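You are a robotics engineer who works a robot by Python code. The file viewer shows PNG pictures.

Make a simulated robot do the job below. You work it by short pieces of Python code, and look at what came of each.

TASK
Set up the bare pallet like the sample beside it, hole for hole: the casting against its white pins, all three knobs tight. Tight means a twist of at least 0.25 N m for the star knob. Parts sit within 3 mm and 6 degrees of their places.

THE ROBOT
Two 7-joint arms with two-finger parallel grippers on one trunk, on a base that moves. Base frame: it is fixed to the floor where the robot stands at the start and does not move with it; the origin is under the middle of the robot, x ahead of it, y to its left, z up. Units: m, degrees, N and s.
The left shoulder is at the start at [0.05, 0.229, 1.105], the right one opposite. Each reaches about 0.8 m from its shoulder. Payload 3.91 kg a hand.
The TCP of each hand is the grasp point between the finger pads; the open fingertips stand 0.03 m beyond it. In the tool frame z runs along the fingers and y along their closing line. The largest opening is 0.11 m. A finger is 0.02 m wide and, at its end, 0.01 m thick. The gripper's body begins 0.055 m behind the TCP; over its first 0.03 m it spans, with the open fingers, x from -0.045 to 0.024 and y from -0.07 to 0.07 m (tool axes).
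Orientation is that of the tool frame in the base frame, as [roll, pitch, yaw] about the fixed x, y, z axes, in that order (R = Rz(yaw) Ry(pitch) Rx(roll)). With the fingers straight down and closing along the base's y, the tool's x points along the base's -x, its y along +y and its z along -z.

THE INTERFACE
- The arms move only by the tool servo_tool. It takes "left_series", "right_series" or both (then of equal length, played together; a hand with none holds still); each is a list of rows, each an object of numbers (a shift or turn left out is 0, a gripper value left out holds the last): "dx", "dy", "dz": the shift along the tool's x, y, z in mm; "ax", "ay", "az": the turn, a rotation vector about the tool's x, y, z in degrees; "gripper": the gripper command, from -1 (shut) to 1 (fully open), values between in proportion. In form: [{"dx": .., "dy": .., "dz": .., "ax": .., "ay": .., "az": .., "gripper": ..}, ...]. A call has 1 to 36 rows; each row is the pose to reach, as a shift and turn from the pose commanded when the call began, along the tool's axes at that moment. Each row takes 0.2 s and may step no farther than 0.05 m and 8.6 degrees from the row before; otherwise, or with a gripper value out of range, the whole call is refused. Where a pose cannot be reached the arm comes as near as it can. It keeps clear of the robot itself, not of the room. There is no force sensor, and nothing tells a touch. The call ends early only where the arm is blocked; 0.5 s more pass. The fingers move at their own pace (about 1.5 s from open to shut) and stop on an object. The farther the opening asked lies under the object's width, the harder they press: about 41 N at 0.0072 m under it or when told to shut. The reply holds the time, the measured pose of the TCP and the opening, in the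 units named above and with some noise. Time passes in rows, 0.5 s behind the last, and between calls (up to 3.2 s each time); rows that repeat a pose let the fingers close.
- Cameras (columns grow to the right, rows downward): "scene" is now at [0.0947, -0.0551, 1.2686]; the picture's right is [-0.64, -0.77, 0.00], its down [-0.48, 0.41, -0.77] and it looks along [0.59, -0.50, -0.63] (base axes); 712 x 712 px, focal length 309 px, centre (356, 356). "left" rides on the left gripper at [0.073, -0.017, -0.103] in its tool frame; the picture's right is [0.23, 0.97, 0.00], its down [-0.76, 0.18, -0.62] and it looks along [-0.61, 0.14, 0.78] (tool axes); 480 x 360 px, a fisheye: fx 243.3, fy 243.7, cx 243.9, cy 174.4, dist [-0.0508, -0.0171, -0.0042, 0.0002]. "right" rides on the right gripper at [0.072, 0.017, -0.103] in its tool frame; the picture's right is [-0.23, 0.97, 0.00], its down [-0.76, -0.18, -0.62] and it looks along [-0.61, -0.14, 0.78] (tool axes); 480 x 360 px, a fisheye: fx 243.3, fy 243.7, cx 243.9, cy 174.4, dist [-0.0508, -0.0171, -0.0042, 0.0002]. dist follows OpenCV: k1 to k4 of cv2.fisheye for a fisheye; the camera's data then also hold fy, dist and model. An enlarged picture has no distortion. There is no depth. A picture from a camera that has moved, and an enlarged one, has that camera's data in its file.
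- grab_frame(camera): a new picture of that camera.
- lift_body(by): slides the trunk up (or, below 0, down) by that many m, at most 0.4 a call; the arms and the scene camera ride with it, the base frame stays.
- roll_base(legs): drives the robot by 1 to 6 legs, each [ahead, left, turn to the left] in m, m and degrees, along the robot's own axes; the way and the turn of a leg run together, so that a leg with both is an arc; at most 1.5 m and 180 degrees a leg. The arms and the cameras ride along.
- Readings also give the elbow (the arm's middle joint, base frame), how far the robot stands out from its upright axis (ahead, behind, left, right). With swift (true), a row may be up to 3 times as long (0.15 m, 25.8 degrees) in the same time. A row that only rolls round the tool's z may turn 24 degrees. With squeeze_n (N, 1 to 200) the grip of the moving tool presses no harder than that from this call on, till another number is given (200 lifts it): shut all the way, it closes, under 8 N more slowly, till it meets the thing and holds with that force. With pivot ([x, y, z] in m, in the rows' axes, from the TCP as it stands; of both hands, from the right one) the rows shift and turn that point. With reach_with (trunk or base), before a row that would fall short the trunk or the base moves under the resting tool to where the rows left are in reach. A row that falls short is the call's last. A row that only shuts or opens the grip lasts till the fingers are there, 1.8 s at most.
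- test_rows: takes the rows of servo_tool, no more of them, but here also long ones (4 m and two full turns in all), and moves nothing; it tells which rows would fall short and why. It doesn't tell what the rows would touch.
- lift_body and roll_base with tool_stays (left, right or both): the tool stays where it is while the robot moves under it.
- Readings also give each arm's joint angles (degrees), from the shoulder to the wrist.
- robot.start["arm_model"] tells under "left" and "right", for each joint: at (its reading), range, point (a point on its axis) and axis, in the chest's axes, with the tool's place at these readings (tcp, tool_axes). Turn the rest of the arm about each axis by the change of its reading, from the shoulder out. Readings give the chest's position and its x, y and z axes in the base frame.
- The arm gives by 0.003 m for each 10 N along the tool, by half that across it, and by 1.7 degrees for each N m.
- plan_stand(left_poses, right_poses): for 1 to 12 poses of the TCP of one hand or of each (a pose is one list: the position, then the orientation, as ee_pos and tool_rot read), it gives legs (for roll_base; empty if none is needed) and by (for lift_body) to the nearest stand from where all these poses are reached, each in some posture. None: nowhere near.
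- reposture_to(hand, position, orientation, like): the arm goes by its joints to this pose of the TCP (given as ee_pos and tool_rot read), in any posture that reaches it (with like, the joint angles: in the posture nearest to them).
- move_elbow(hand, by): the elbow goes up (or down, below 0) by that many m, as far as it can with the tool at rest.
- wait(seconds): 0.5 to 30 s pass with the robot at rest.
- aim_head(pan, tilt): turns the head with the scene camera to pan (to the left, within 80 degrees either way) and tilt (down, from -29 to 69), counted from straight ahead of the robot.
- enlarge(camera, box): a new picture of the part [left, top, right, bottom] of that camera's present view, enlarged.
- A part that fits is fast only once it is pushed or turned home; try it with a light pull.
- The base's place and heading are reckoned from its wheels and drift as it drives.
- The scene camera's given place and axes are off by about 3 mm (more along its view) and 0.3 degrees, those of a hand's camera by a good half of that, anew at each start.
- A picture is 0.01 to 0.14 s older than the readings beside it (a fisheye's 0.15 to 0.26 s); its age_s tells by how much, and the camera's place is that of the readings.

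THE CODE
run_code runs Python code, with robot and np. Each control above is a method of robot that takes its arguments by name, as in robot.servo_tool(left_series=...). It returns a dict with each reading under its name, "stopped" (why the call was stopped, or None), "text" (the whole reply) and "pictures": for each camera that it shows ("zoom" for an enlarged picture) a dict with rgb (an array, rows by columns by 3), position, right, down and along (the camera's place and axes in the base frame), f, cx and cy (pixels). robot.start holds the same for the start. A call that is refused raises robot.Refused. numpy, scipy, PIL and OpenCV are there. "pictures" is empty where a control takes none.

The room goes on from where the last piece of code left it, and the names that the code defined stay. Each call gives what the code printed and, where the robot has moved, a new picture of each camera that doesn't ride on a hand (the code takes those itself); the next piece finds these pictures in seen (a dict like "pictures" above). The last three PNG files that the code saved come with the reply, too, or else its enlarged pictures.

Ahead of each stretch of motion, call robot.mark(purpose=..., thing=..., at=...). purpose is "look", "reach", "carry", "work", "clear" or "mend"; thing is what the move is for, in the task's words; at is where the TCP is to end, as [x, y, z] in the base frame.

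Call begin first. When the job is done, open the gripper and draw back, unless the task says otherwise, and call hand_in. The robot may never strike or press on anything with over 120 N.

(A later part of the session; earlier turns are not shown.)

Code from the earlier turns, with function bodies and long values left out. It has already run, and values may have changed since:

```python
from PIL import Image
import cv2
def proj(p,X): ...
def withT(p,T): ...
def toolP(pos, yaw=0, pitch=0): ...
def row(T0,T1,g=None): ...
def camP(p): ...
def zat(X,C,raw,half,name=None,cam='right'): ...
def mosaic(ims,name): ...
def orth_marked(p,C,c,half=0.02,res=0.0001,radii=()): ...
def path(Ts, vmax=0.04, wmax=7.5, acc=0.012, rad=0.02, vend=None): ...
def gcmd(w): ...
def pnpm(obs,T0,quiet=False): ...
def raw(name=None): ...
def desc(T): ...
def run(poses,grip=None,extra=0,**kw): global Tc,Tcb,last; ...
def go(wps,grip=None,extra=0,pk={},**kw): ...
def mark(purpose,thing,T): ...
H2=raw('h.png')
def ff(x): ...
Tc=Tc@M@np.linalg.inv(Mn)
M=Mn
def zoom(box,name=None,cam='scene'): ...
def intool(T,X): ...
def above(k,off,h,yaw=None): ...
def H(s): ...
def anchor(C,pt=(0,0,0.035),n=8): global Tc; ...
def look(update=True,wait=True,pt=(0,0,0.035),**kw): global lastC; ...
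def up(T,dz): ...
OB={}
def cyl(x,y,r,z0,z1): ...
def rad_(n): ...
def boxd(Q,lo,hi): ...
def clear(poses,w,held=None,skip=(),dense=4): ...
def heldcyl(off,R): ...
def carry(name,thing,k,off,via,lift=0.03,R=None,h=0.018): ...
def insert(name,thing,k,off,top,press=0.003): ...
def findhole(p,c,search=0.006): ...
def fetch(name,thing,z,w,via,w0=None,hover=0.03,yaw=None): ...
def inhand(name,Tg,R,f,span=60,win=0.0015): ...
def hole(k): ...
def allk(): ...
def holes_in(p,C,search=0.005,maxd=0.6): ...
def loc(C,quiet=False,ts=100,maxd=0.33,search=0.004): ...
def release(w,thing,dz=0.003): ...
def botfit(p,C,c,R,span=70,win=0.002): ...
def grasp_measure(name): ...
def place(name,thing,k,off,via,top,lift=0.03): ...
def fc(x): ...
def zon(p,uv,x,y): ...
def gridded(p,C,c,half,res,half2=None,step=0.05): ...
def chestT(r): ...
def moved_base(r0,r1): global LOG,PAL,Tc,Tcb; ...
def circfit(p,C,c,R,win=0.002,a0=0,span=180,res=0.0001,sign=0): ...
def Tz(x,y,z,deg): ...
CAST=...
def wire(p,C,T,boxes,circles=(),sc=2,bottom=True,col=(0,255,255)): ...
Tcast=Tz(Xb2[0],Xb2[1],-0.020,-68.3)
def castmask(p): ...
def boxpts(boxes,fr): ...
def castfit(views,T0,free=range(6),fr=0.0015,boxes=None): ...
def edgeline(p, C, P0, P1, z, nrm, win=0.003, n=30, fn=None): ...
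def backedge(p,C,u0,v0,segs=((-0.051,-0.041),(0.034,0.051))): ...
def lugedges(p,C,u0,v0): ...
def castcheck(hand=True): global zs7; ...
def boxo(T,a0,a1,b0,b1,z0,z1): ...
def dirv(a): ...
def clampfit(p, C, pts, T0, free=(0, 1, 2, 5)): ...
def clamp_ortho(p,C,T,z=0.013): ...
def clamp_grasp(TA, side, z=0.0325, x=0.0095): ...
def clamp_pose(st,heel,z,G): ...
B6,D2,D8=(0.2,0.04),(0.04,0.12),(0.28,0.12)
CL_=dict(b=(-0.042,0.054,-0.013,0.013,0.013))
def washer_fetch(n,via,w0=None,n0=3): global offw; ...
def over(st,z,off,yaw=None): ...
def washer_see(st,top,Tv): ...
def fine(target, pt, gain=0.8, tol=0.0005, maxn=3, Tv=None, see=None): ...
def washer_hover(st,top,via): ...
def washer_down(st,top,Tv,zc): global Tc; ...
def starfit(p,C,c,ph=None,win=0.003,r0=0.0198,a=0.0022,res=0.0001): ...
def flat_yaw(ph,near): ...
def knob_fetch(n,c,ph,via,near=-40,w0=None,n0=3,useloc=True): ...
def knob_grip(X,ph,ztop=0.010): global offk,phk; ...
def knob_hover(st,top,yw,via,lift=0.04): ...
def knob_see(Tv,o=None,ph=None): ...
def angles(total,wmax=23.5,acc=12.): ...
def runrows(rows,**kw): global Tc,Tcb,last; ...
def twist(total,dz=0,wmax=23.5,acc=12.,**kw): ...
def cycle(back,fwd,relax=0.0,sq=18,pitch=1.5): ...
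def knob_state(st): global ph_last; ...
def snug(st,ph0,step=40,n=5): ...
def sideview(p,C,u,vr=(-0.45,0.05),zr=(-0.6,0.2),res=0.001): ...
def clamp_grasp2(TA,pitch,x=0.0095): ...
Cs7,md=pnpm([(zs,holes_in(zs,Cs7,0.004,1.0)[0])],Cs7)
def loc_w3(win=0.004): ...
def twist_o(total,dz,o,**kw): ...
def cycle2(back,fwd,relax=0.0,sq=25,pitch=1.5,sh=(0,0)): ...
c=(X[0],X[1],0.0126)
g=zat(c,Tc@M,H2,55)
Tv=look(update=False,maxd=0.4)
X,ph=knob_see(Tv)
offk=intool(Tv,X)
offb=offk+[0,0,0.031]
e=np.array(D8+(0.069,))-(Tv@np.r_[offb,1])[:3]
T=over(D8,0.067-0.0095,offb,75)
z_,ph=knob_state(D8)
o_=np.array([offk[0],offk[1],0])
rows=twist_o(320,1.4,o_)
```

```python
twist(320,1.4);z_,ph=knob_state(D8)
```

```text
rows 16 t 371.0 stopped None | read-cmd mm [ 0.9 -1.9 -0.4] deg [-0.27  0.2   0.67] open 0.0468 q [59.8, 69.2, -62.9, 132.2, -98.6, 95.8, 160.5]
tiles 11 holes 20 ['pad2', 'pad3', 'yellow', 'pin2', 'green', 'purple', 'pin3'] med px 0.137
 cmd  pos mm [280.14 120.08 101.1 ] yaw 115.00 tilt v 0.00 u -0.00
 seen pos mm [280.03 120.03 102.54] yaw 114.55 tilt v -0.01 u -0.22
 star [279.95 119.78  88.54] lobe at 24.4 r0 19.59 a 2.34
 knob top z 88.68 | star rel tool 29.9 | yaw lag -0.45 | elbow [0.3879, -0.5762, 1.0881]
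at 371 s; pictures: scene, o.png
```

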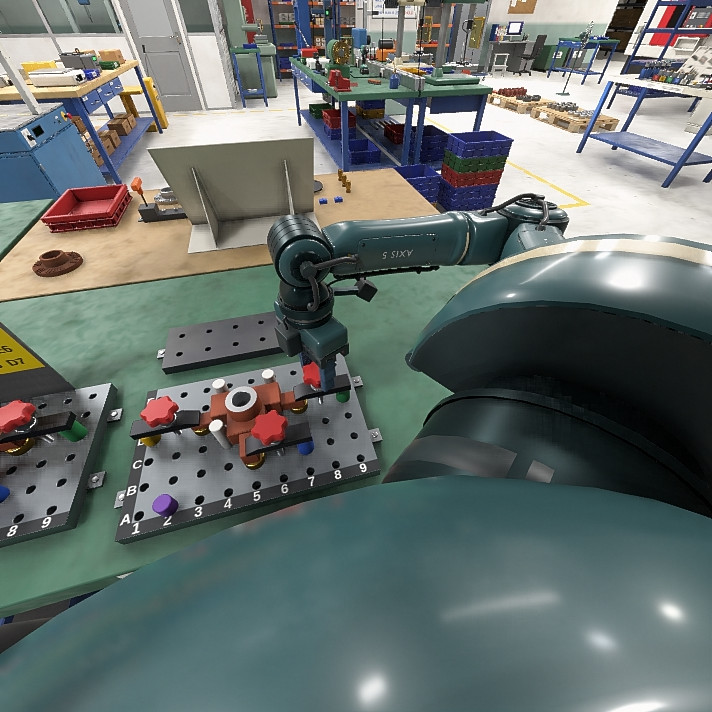

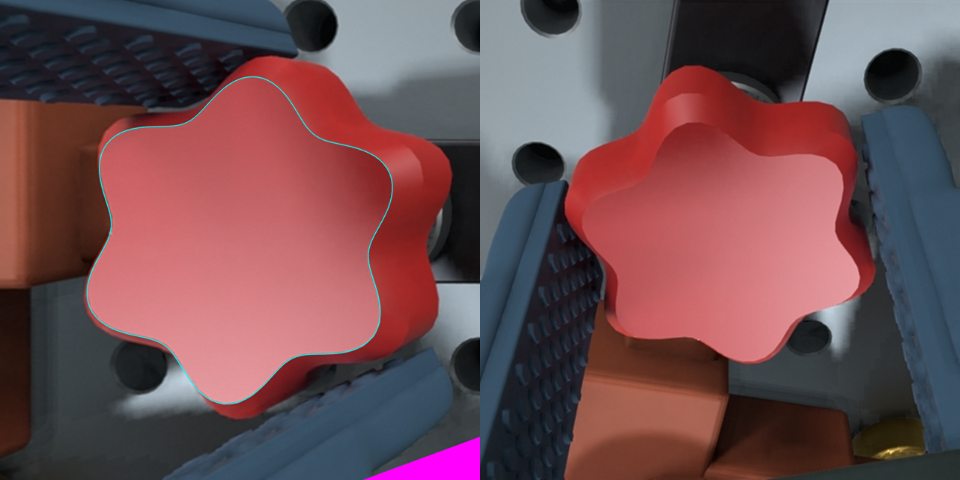

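```python
cycle2(320,320,relax=1.4);cycle2(320,320);cycle2(320,320)
offk=np.array([0,0,0.014]);z_,ph=knob_state(D8)
```

```text
rows 35 t 379.8 stopped None | read-cmd mm [1.4 0.  1.1] deg [-0.07 -0.    0.27] open 0.0489 q [59.1, 69.4, -62.5, 132.4, -99.0, 95.5, 160.1]
rows 34 t 388.0 stopped None | read-cmd mm [-0.3 -0.3  0.1] deg [-0.17  0.    0.47] open 0.049 q [60.1, 69.5, -63.8, 132.3, -98.8, 95.0, 160.3]
rows 34 t 396.2 stopped None | read-cmd mm [ 0.8 -0.6  0.7] deg [-0.47 -0.    0.17] open 0.0473 q [58.8, 69.2, -63.3, 132.1, -99.7, 95.0, 159.9]
tiles 11 holes 19 ['pad2', 'pad3', 'yellow', 'pin2', 'green', 'purple', 'pin3'] med px 0.116
 cmd  pos mm [280.14 120.08  98.5 ] yaw 115.00 tilt v 0.00 u -0.00
 seen pos mm [280.01 120.17  98.6 ] yaw 114.94 tilt v -0.00 u -0.29
 star [279.96 119.92  84.6 ] lobe at 24.5 r0 19.59 a 2.34
 knob top z 84.7 | star rel tool 29.6 | yaw lag -0.06 | elbow [0.3837, -0.5766, 1.0859]
at 397 s; pictures: scene, o.png
```

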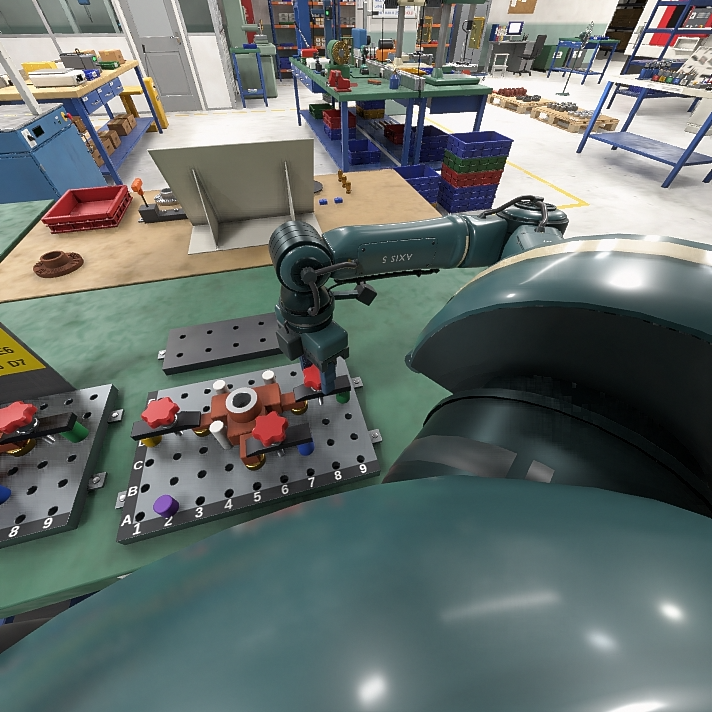

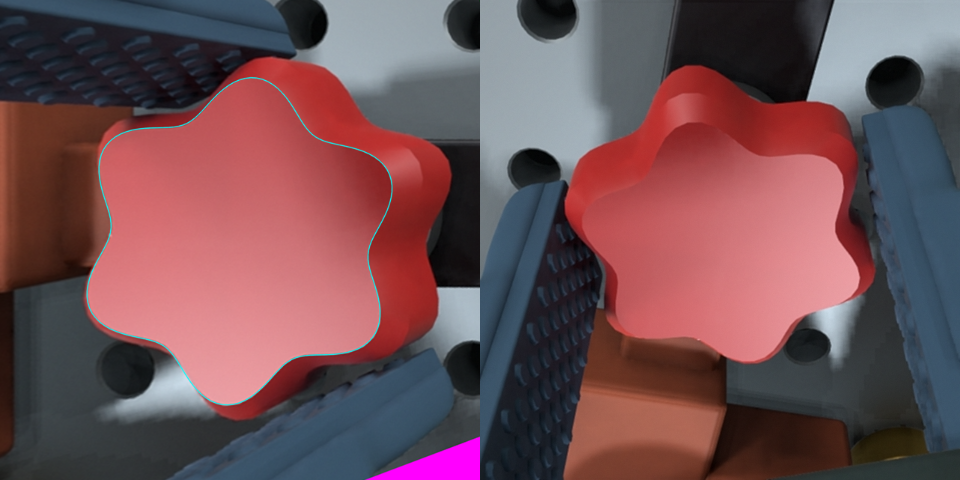

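```python
ph0=ph
cycle2(240,202,sq=36);z_,ph=knob_state(D8);print('short of the hand by',(ph-(ph0-202)+5)%60-5)
```

```text
rows 26 t 403.3 stopped None | read-cmd mm [-1.2 -0.2  1.2] deg [-0.34 -0.21 -0.83] open 0.047 q [59.0, 69.3, -63.7, 132.2, -99.7, 94.6, 121.0]
tiles 11 holes 15 [] med px 0.145
 cmd  pos mm [280.14 120.08  97.66] yaw 153.00 tilt v 0.00 u -0.00
 seen pos mm [279.38 118.71  97.71] yaw 153.86 tilt v -0.04 u -0.15
 star [279.83 119.32  83.71] lobe at 3.7 r0 19.57 a 2.35
 knob top z 84.69 | star rel tool 29.8 | yaw lag 0.86 | elbow [0.3848, -0.5769, 1.0867]
short of the hand by 1.1292631461881797
at 404 s; pictures: scene, o.png
```

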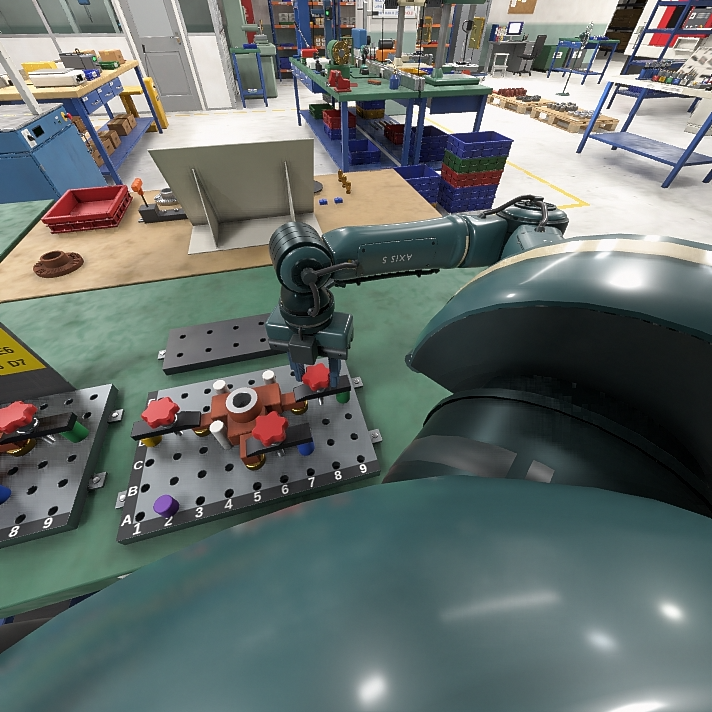

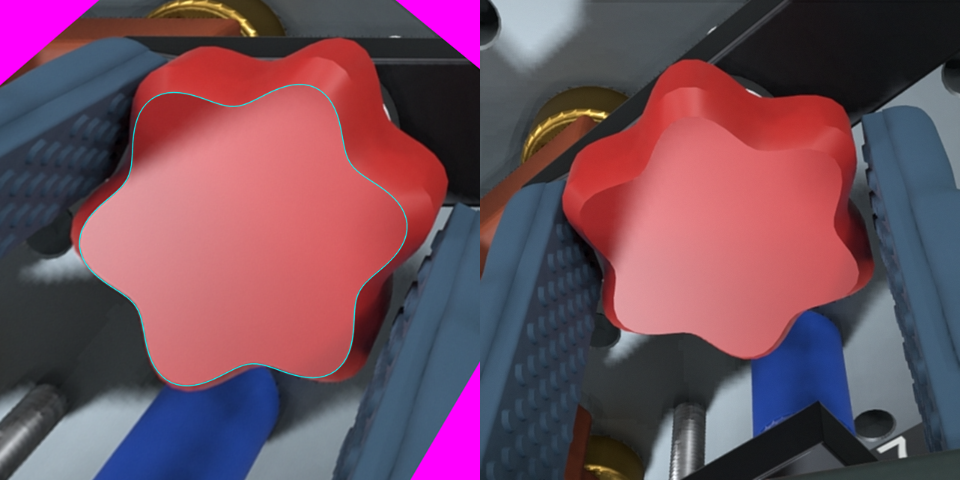

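```python
mark('clear','star knob',toolP([0.36,0.14,0.22],153))
runrows([dict(gripper=gcmd(0.062))],squeeze_n=200)
Tv=look(update=False,maxd=0.4,search=0.005)
g=zat((Tv@np.r_[offk,1])[:3],Tv@M,H2,60);X,ph,im=starfit(g,Tv@M,(Tv@np.r_[offk,1])[:3],win=0.002,r0=0.0196,a=0.00235)
anchor(lastC);OB['kD8']=cyl(0.28,0.12,0.025,0.068,0.0841)
P=path([Tc,up(Tc,0.06),toolP([0.38,0.16,0.22],180)],acc=0.012,vmax=0.045,rad=0.02)
print(len(P),clear(P,0.062),robot.test_rows(right_series=[row(Tc,x) for x in P])['text']);mosaic([cv2.resize(im,(480,480)),g['rgb']],'o.png')
```

```text
rows 1 t 404.3 stopped None | read-cmd mm [2.  0.9 2. ] deg [-0.34 -0.21  0.37] open 0.0621 q [58.9, 69.5, -63.7, 132.1, -99.6, 94.5, 121.9]
tiles 11 holes 18 ['yellow', 'pad2'] med px 0.144
 cmd  pos mm [280.14 120.08  97.66] yaw 153.00 tilt v 0.00 u -0.00
 seen pos mm [280.82 119.66  97.41] yaw 152.70 tilt v 0.10 u -0.30
 star [279.91 119.49  83.41] lobe at 3.6 r0 19.61 a 2.35
 clearance mm [('kD8', 5.4), ('clampD8', 20.8), ('wD8', 23.4)]
9 0.005389478170062616 every row is in reach
at 405 s; pictures: scene, o.png
```

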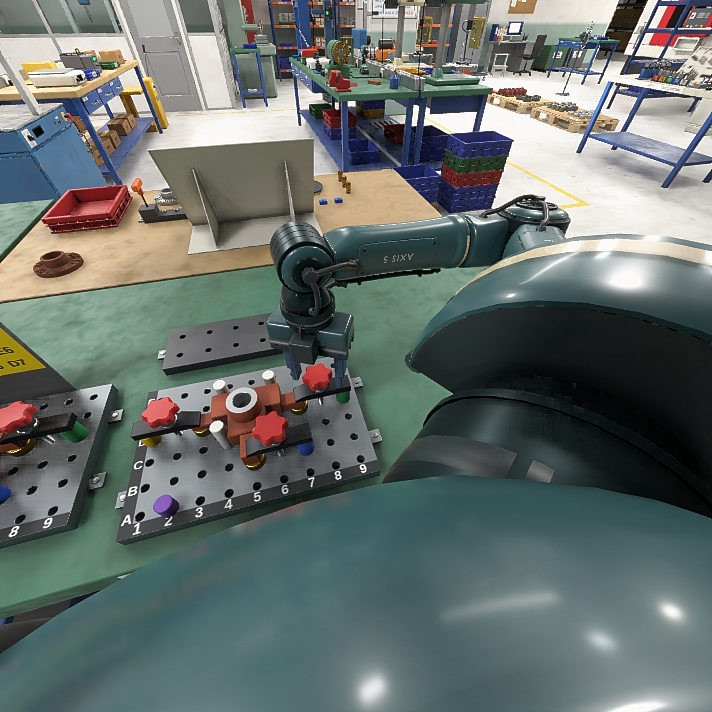

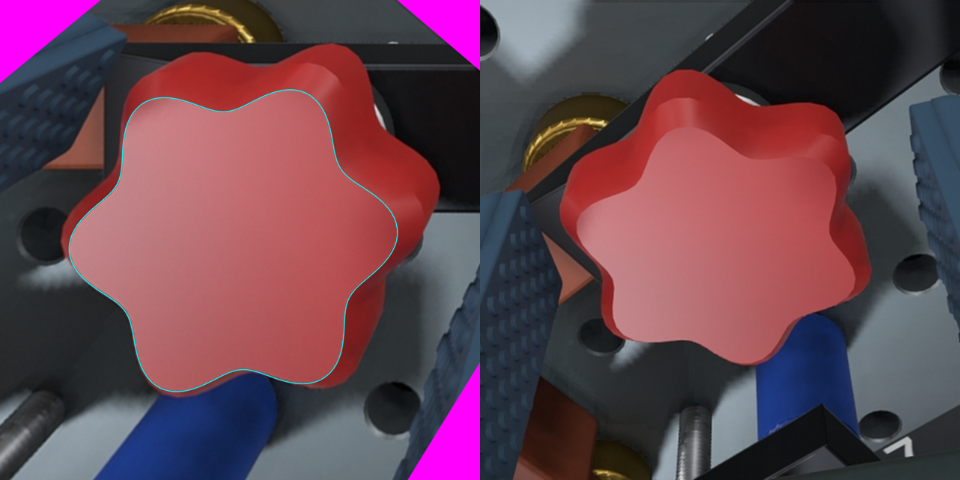

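```python
Te=toolP([0.38,0.15,0.22],245);mark('clear','star knob',Te)
P=path([Tc,up(Tc,0.055),Te],acc=0.012,vmax=0.045,rad=0.015)
tx=robot.test_rows(right_series=[row(Tc,x) for x in P])['text'];print(tx)
assert clear(P,0.062)>0.003 and tx.startswith('every')
run(P)
Tv=look(update=False,maxd=0.5,search=0.006);raw('r.png')
sc=zoom([110,330,400,560],'s.png')
print(CL_)
```

```text
every row is in reach
 clearance mm [('kD8', 5.4), ('clampD8', 20.8), ('wD8', 23.4)]
rows 18 stopped None | read-cmd (tool) mm [-0.4  0.9  0.8] deg [ 0.22 -0.04  0.17] open 0.0621 q [66.7, 90.8, -47.9, 130.0, -77.2, 103.7, 10.9] chest z 1.1453
tiles 5 holes 11 [] med px 0.124
 cmd  pos mm [380. 150. 220.] yaw -115.00 tilt v 0.00 u -0.00
 seen pos mm [382.1  149.39 218.68] yaw -115.13 tilt v 0.62 u 0.23
{'b': (-0.042, 0.054, -0.013, 0.013, 0.013)}
at 409 s; pictures: scene, r.png, s.png
```

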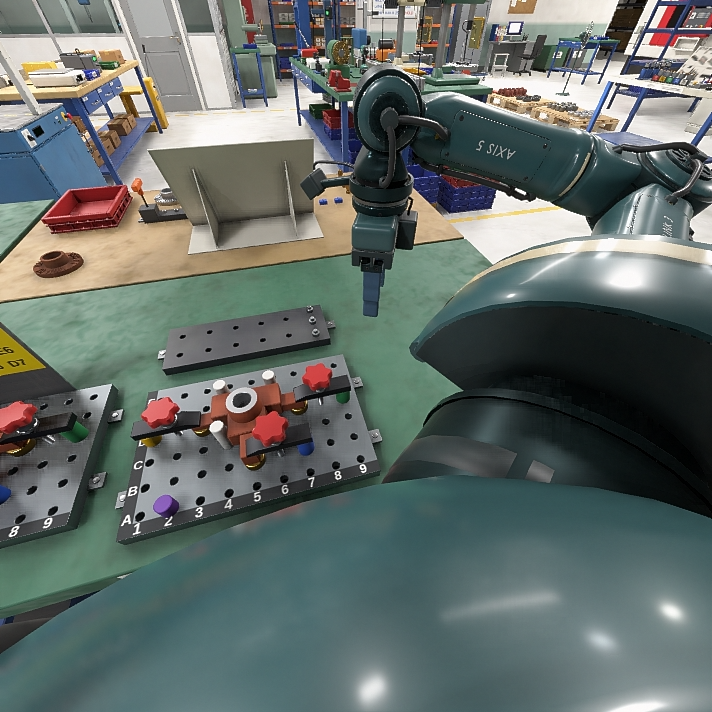

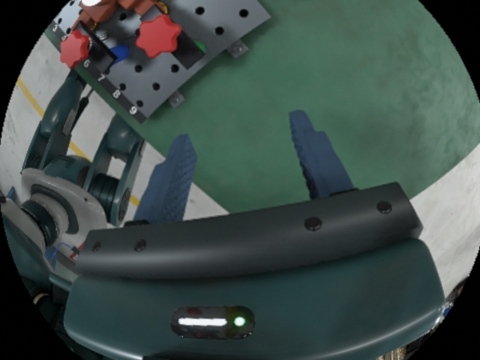

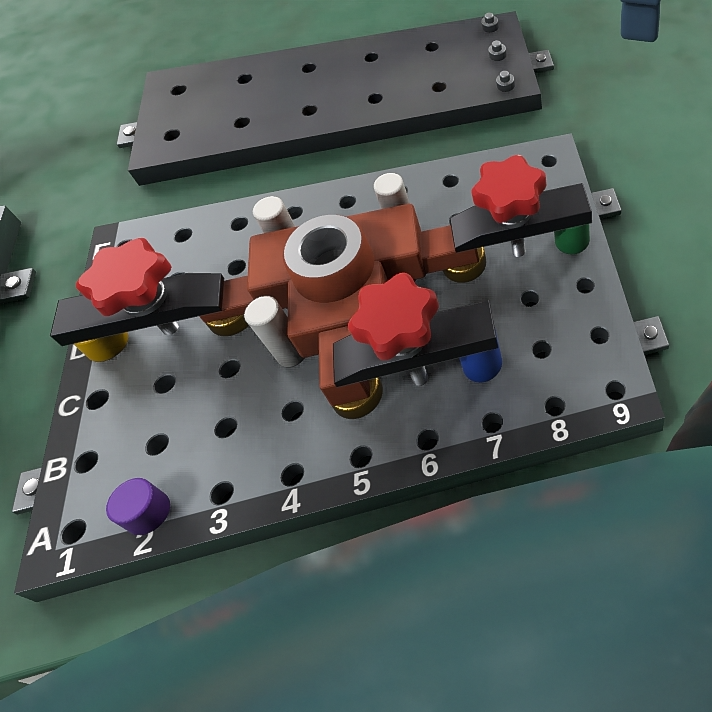

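```python
ps=[zoom(b) for b in ([120,420,250,550],[230,400,360,530],[280,340,400,460],[140,350,270,480])]
C=Cs7.copy()
for s_ in (0.004,0.0015):
    obs=[(p,holes_in(p,C,s_,2.0)[0]) for p in ps];C,md=pnpm(obs,C)
print(len(set().union(*[m.keys() for p,m in obs])),md,(C[:3,3]-Cs7[:3,3])*1e3);Cs8=C
ims=[]
for st,z,heel in ((D2,0.027,180),(B6,0.043,0),(D8,0.035,0)):
    uv=proj(withT(seen['scene'],Cs8),np.array(st+(z+0.01,)))[0]
    p=zoom([uv[0]-55,uv[1]-55,uv[0]+55,uv[1]+55])
    ims.append(wire(p,Cs8,Tz(st[0],st[1],z,heel),CL_.values(),circles=[(0,0,0.013+0.005+0.031,0.022)],sc=1))
mosaic(ims,'o.png')
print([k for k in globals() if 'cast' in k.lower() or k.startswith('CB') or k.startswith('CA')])
```

```text
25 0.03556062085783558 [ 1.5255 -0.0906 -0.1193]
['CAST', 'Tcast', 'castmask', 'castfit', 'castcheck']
at 409 s; pictures: none, as the robot has not moved
```

View o.png

```text
The path o.png is not an absolute path, it should start with `/`. Maybe you meant /o.png?
```

```python
import os
print(os.getcwd()); print(CAST); print(Tcast)
mosaic(ims,'o2.png')
```

```text
/workdir/runs/start0
{'body': (-0.0545, 0.0545, -0.001, 0.042, 0.03), 'stem': (-0.03, 0.03, -0.042, -0.001, 0.03), 'B': (-0.011, 0.011, -0.081, -0.042, 0.029), 'L': (-0.091, -0.0545, 0.001, 0.023, 0.013), 'R': (0.0545, 0.091, 0.001, 0.023, 0.021)}
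[[ 0.3697  0.9291  0.      0.6554]
 [-0.9291  0.3697 -0.      0.276 ]
 [-0.      0.      1.     -0.02  ]
 [ 0.      0.      0.      1.    ]]
at 409 s; pictures: none, as the robot has not moved
```

View /workdir/runs/start0/o2.png

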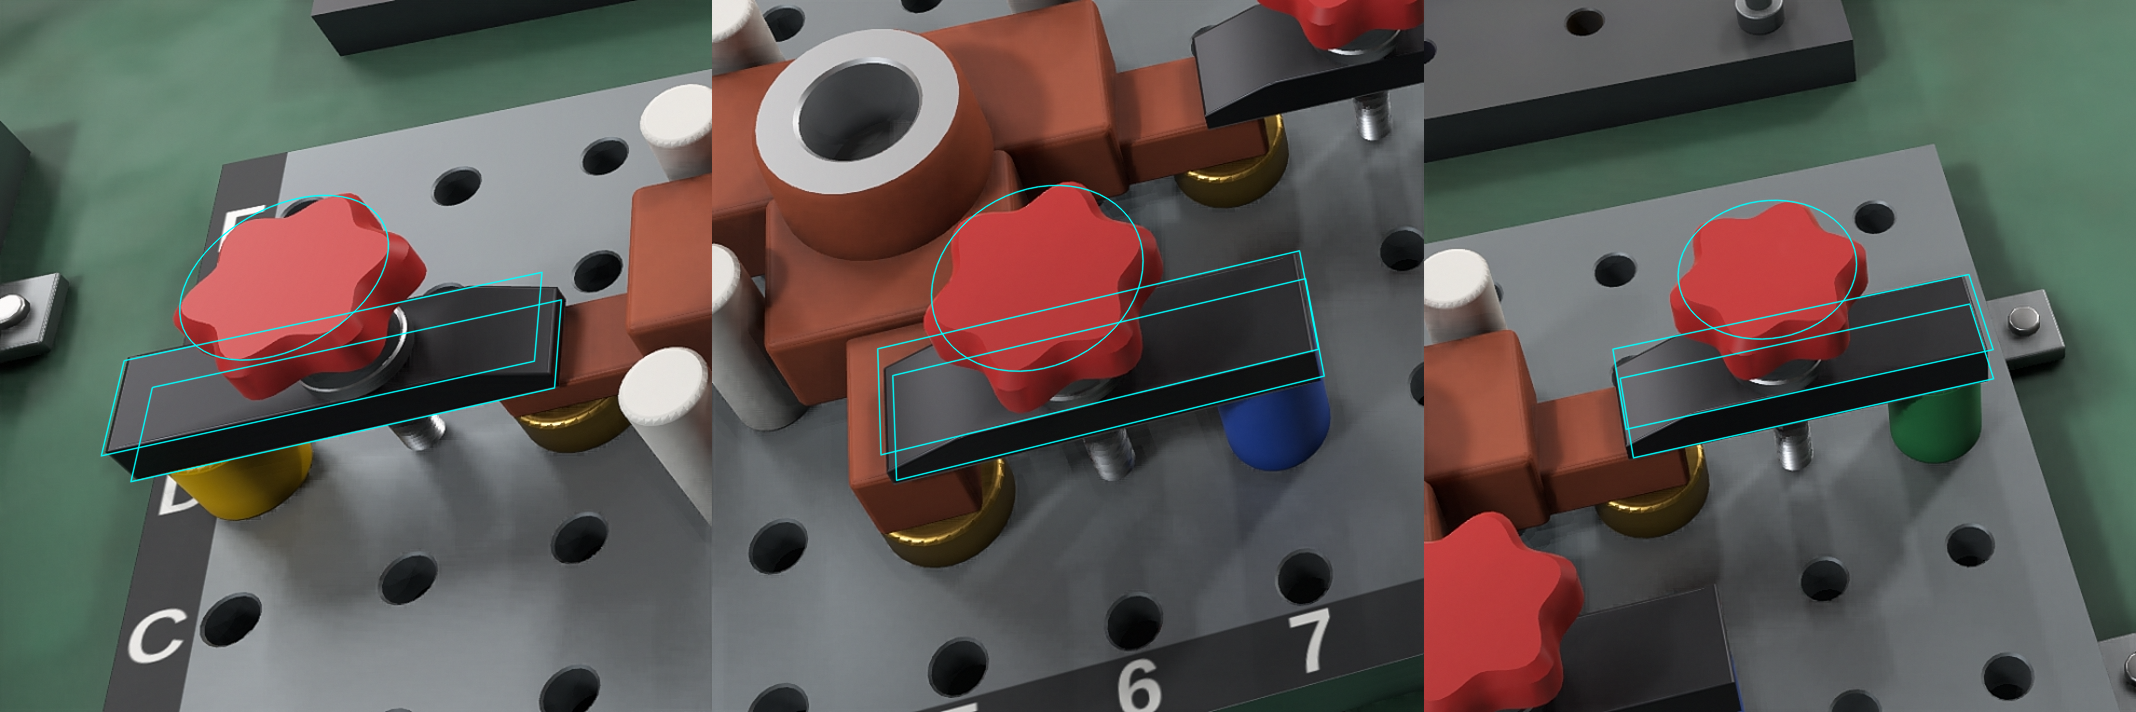

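```python
p=zoom([195,365,305,475])
a=wire(p,Cs8,Tz(0.16,0.108,0.0135,0),CAST.values(),sc=1,bottom=False)
zz_=[zoom(b) for b in ([200,412,232,444],[204,370,236,402],[252,360,284,392])];cs=[(0.12,0.08),(0.12,0.16),(0.2,0.16)]
b=[cv2.resize(orth_marked(p_,Cs8,c_+(0.0568,),half=0.016,radii=[0.01]),(356,356)) for p_,c_ in zip(zz_,cs)]
pb=zoom([215,375,267,427])
for z in (0.0625,0.0635,0.0645): pass
im=gridded(p,Cs8,(0.165,0.10,0.0432),0.08,0.00025,0.08,0.02)
Image.fromarray(np.hstack([a,cv2.resize(im,(712,712)),np.vstack(b[:2]),np.vstack([b[2],np.zeros_like(b[2])])])).save('o3.png')
Image.fromarray(robot.start['pictures']['scene']['rgb']).save('st.png')
print(sorted(os.listdir('.'))[-40:])
```

```text
['b.png', 'c.png', 'c1.png', 'c2.png', 'ca.png', 'f.png', 'f1.png', 'f2.png', 'fa.png', 'fb.png', 'g.png', 'h.png', 'h0.png', 'h0z.png', 'h1.png', 'h1z.png', 'hov.png', 'k.png', 'left.png', 'now.json', 'o.png', 'o2.png', 'o3.png', 'p.png', 'pics', 'printed.txt', 'r.png', 'right.png', 's.png', 'st.png', 't.png', 'w.png', 'ws.png', 'z.png', 'z1.png', 'z2.png', 'z3.png', 'z4.png', 'z5.png', 'z6.png']
at 409 s; pictures: st.png
```

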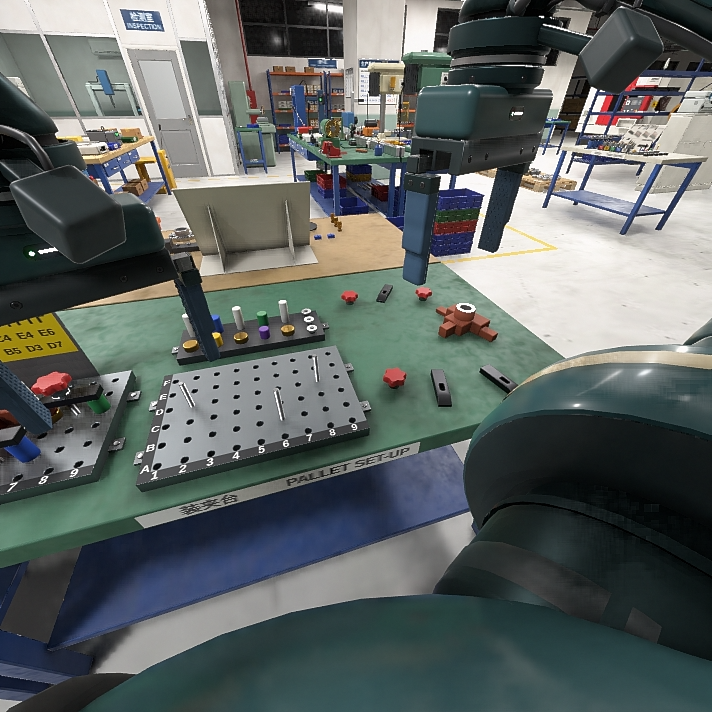

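View /workdir/runs/start0/o3.png

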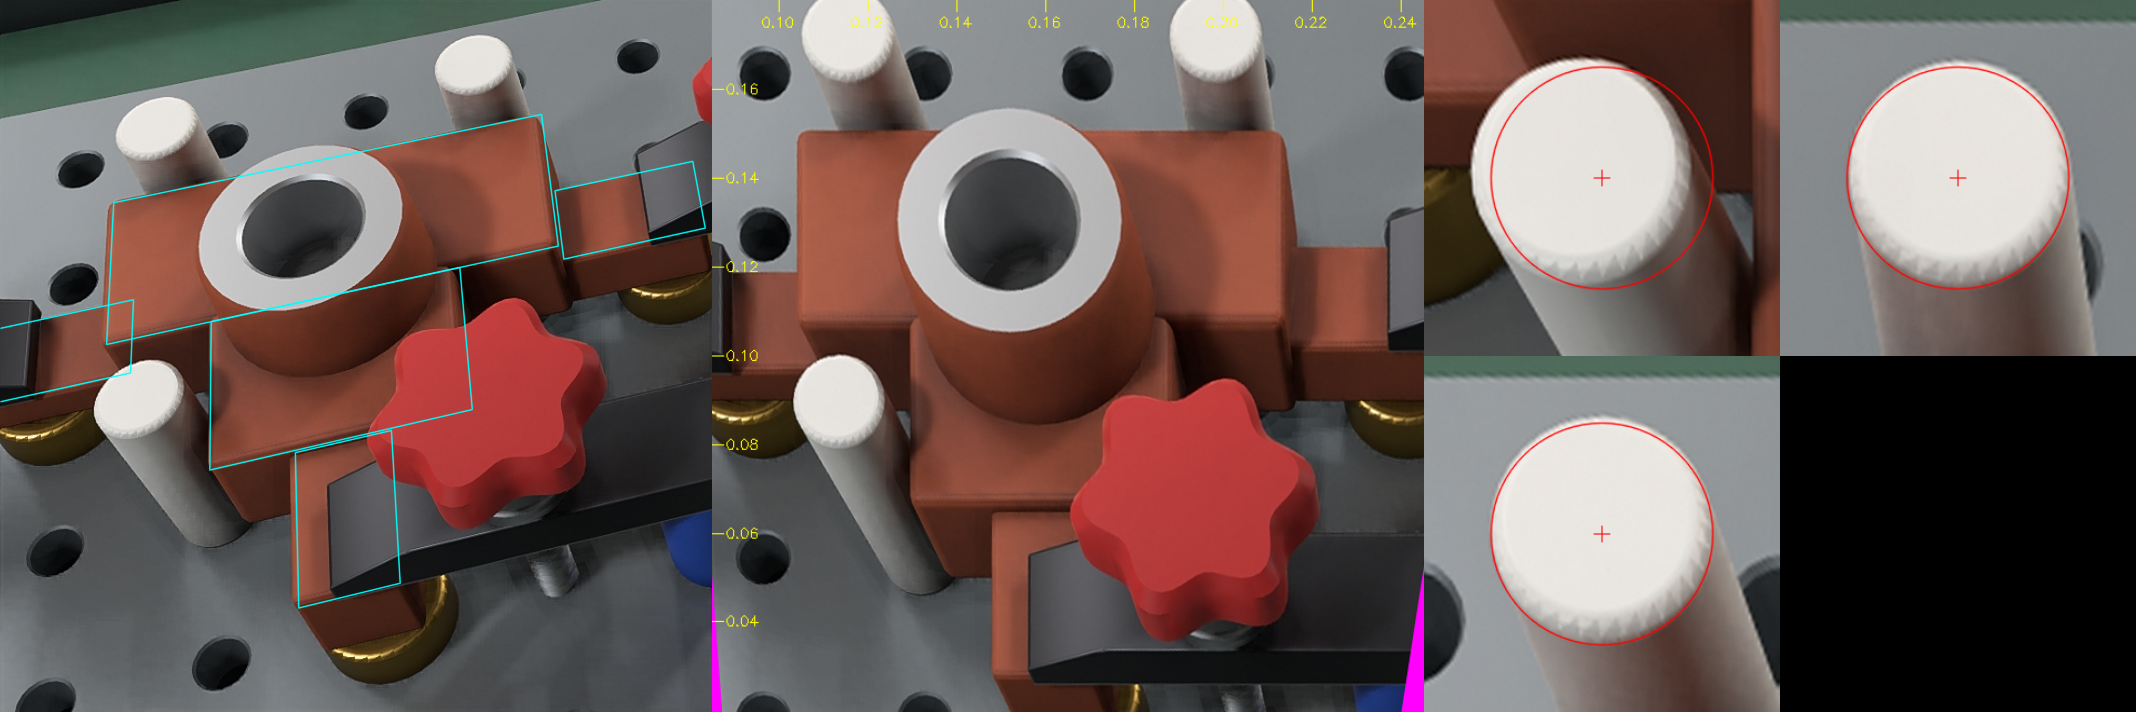

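View /workdir/runs/start0/st.png

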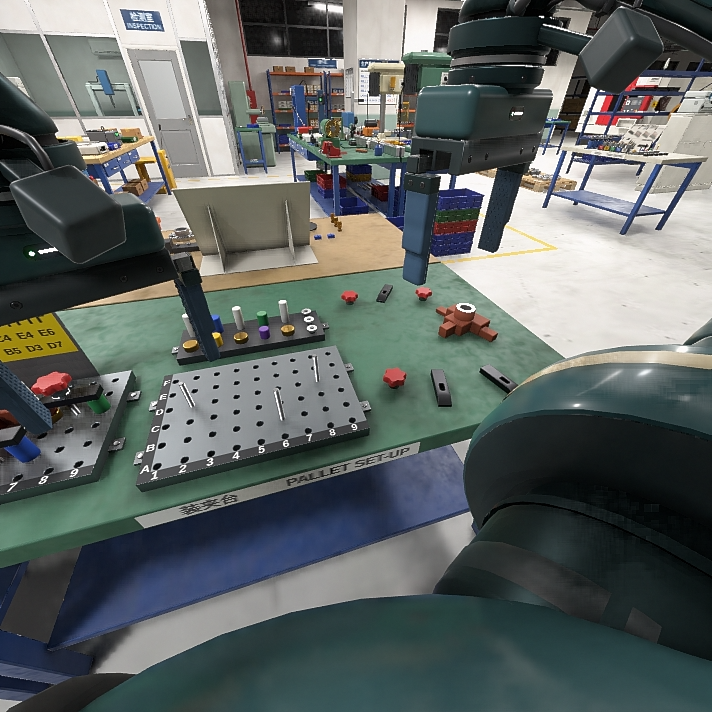

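Request:
hand_in()

```text
Handed in.
```

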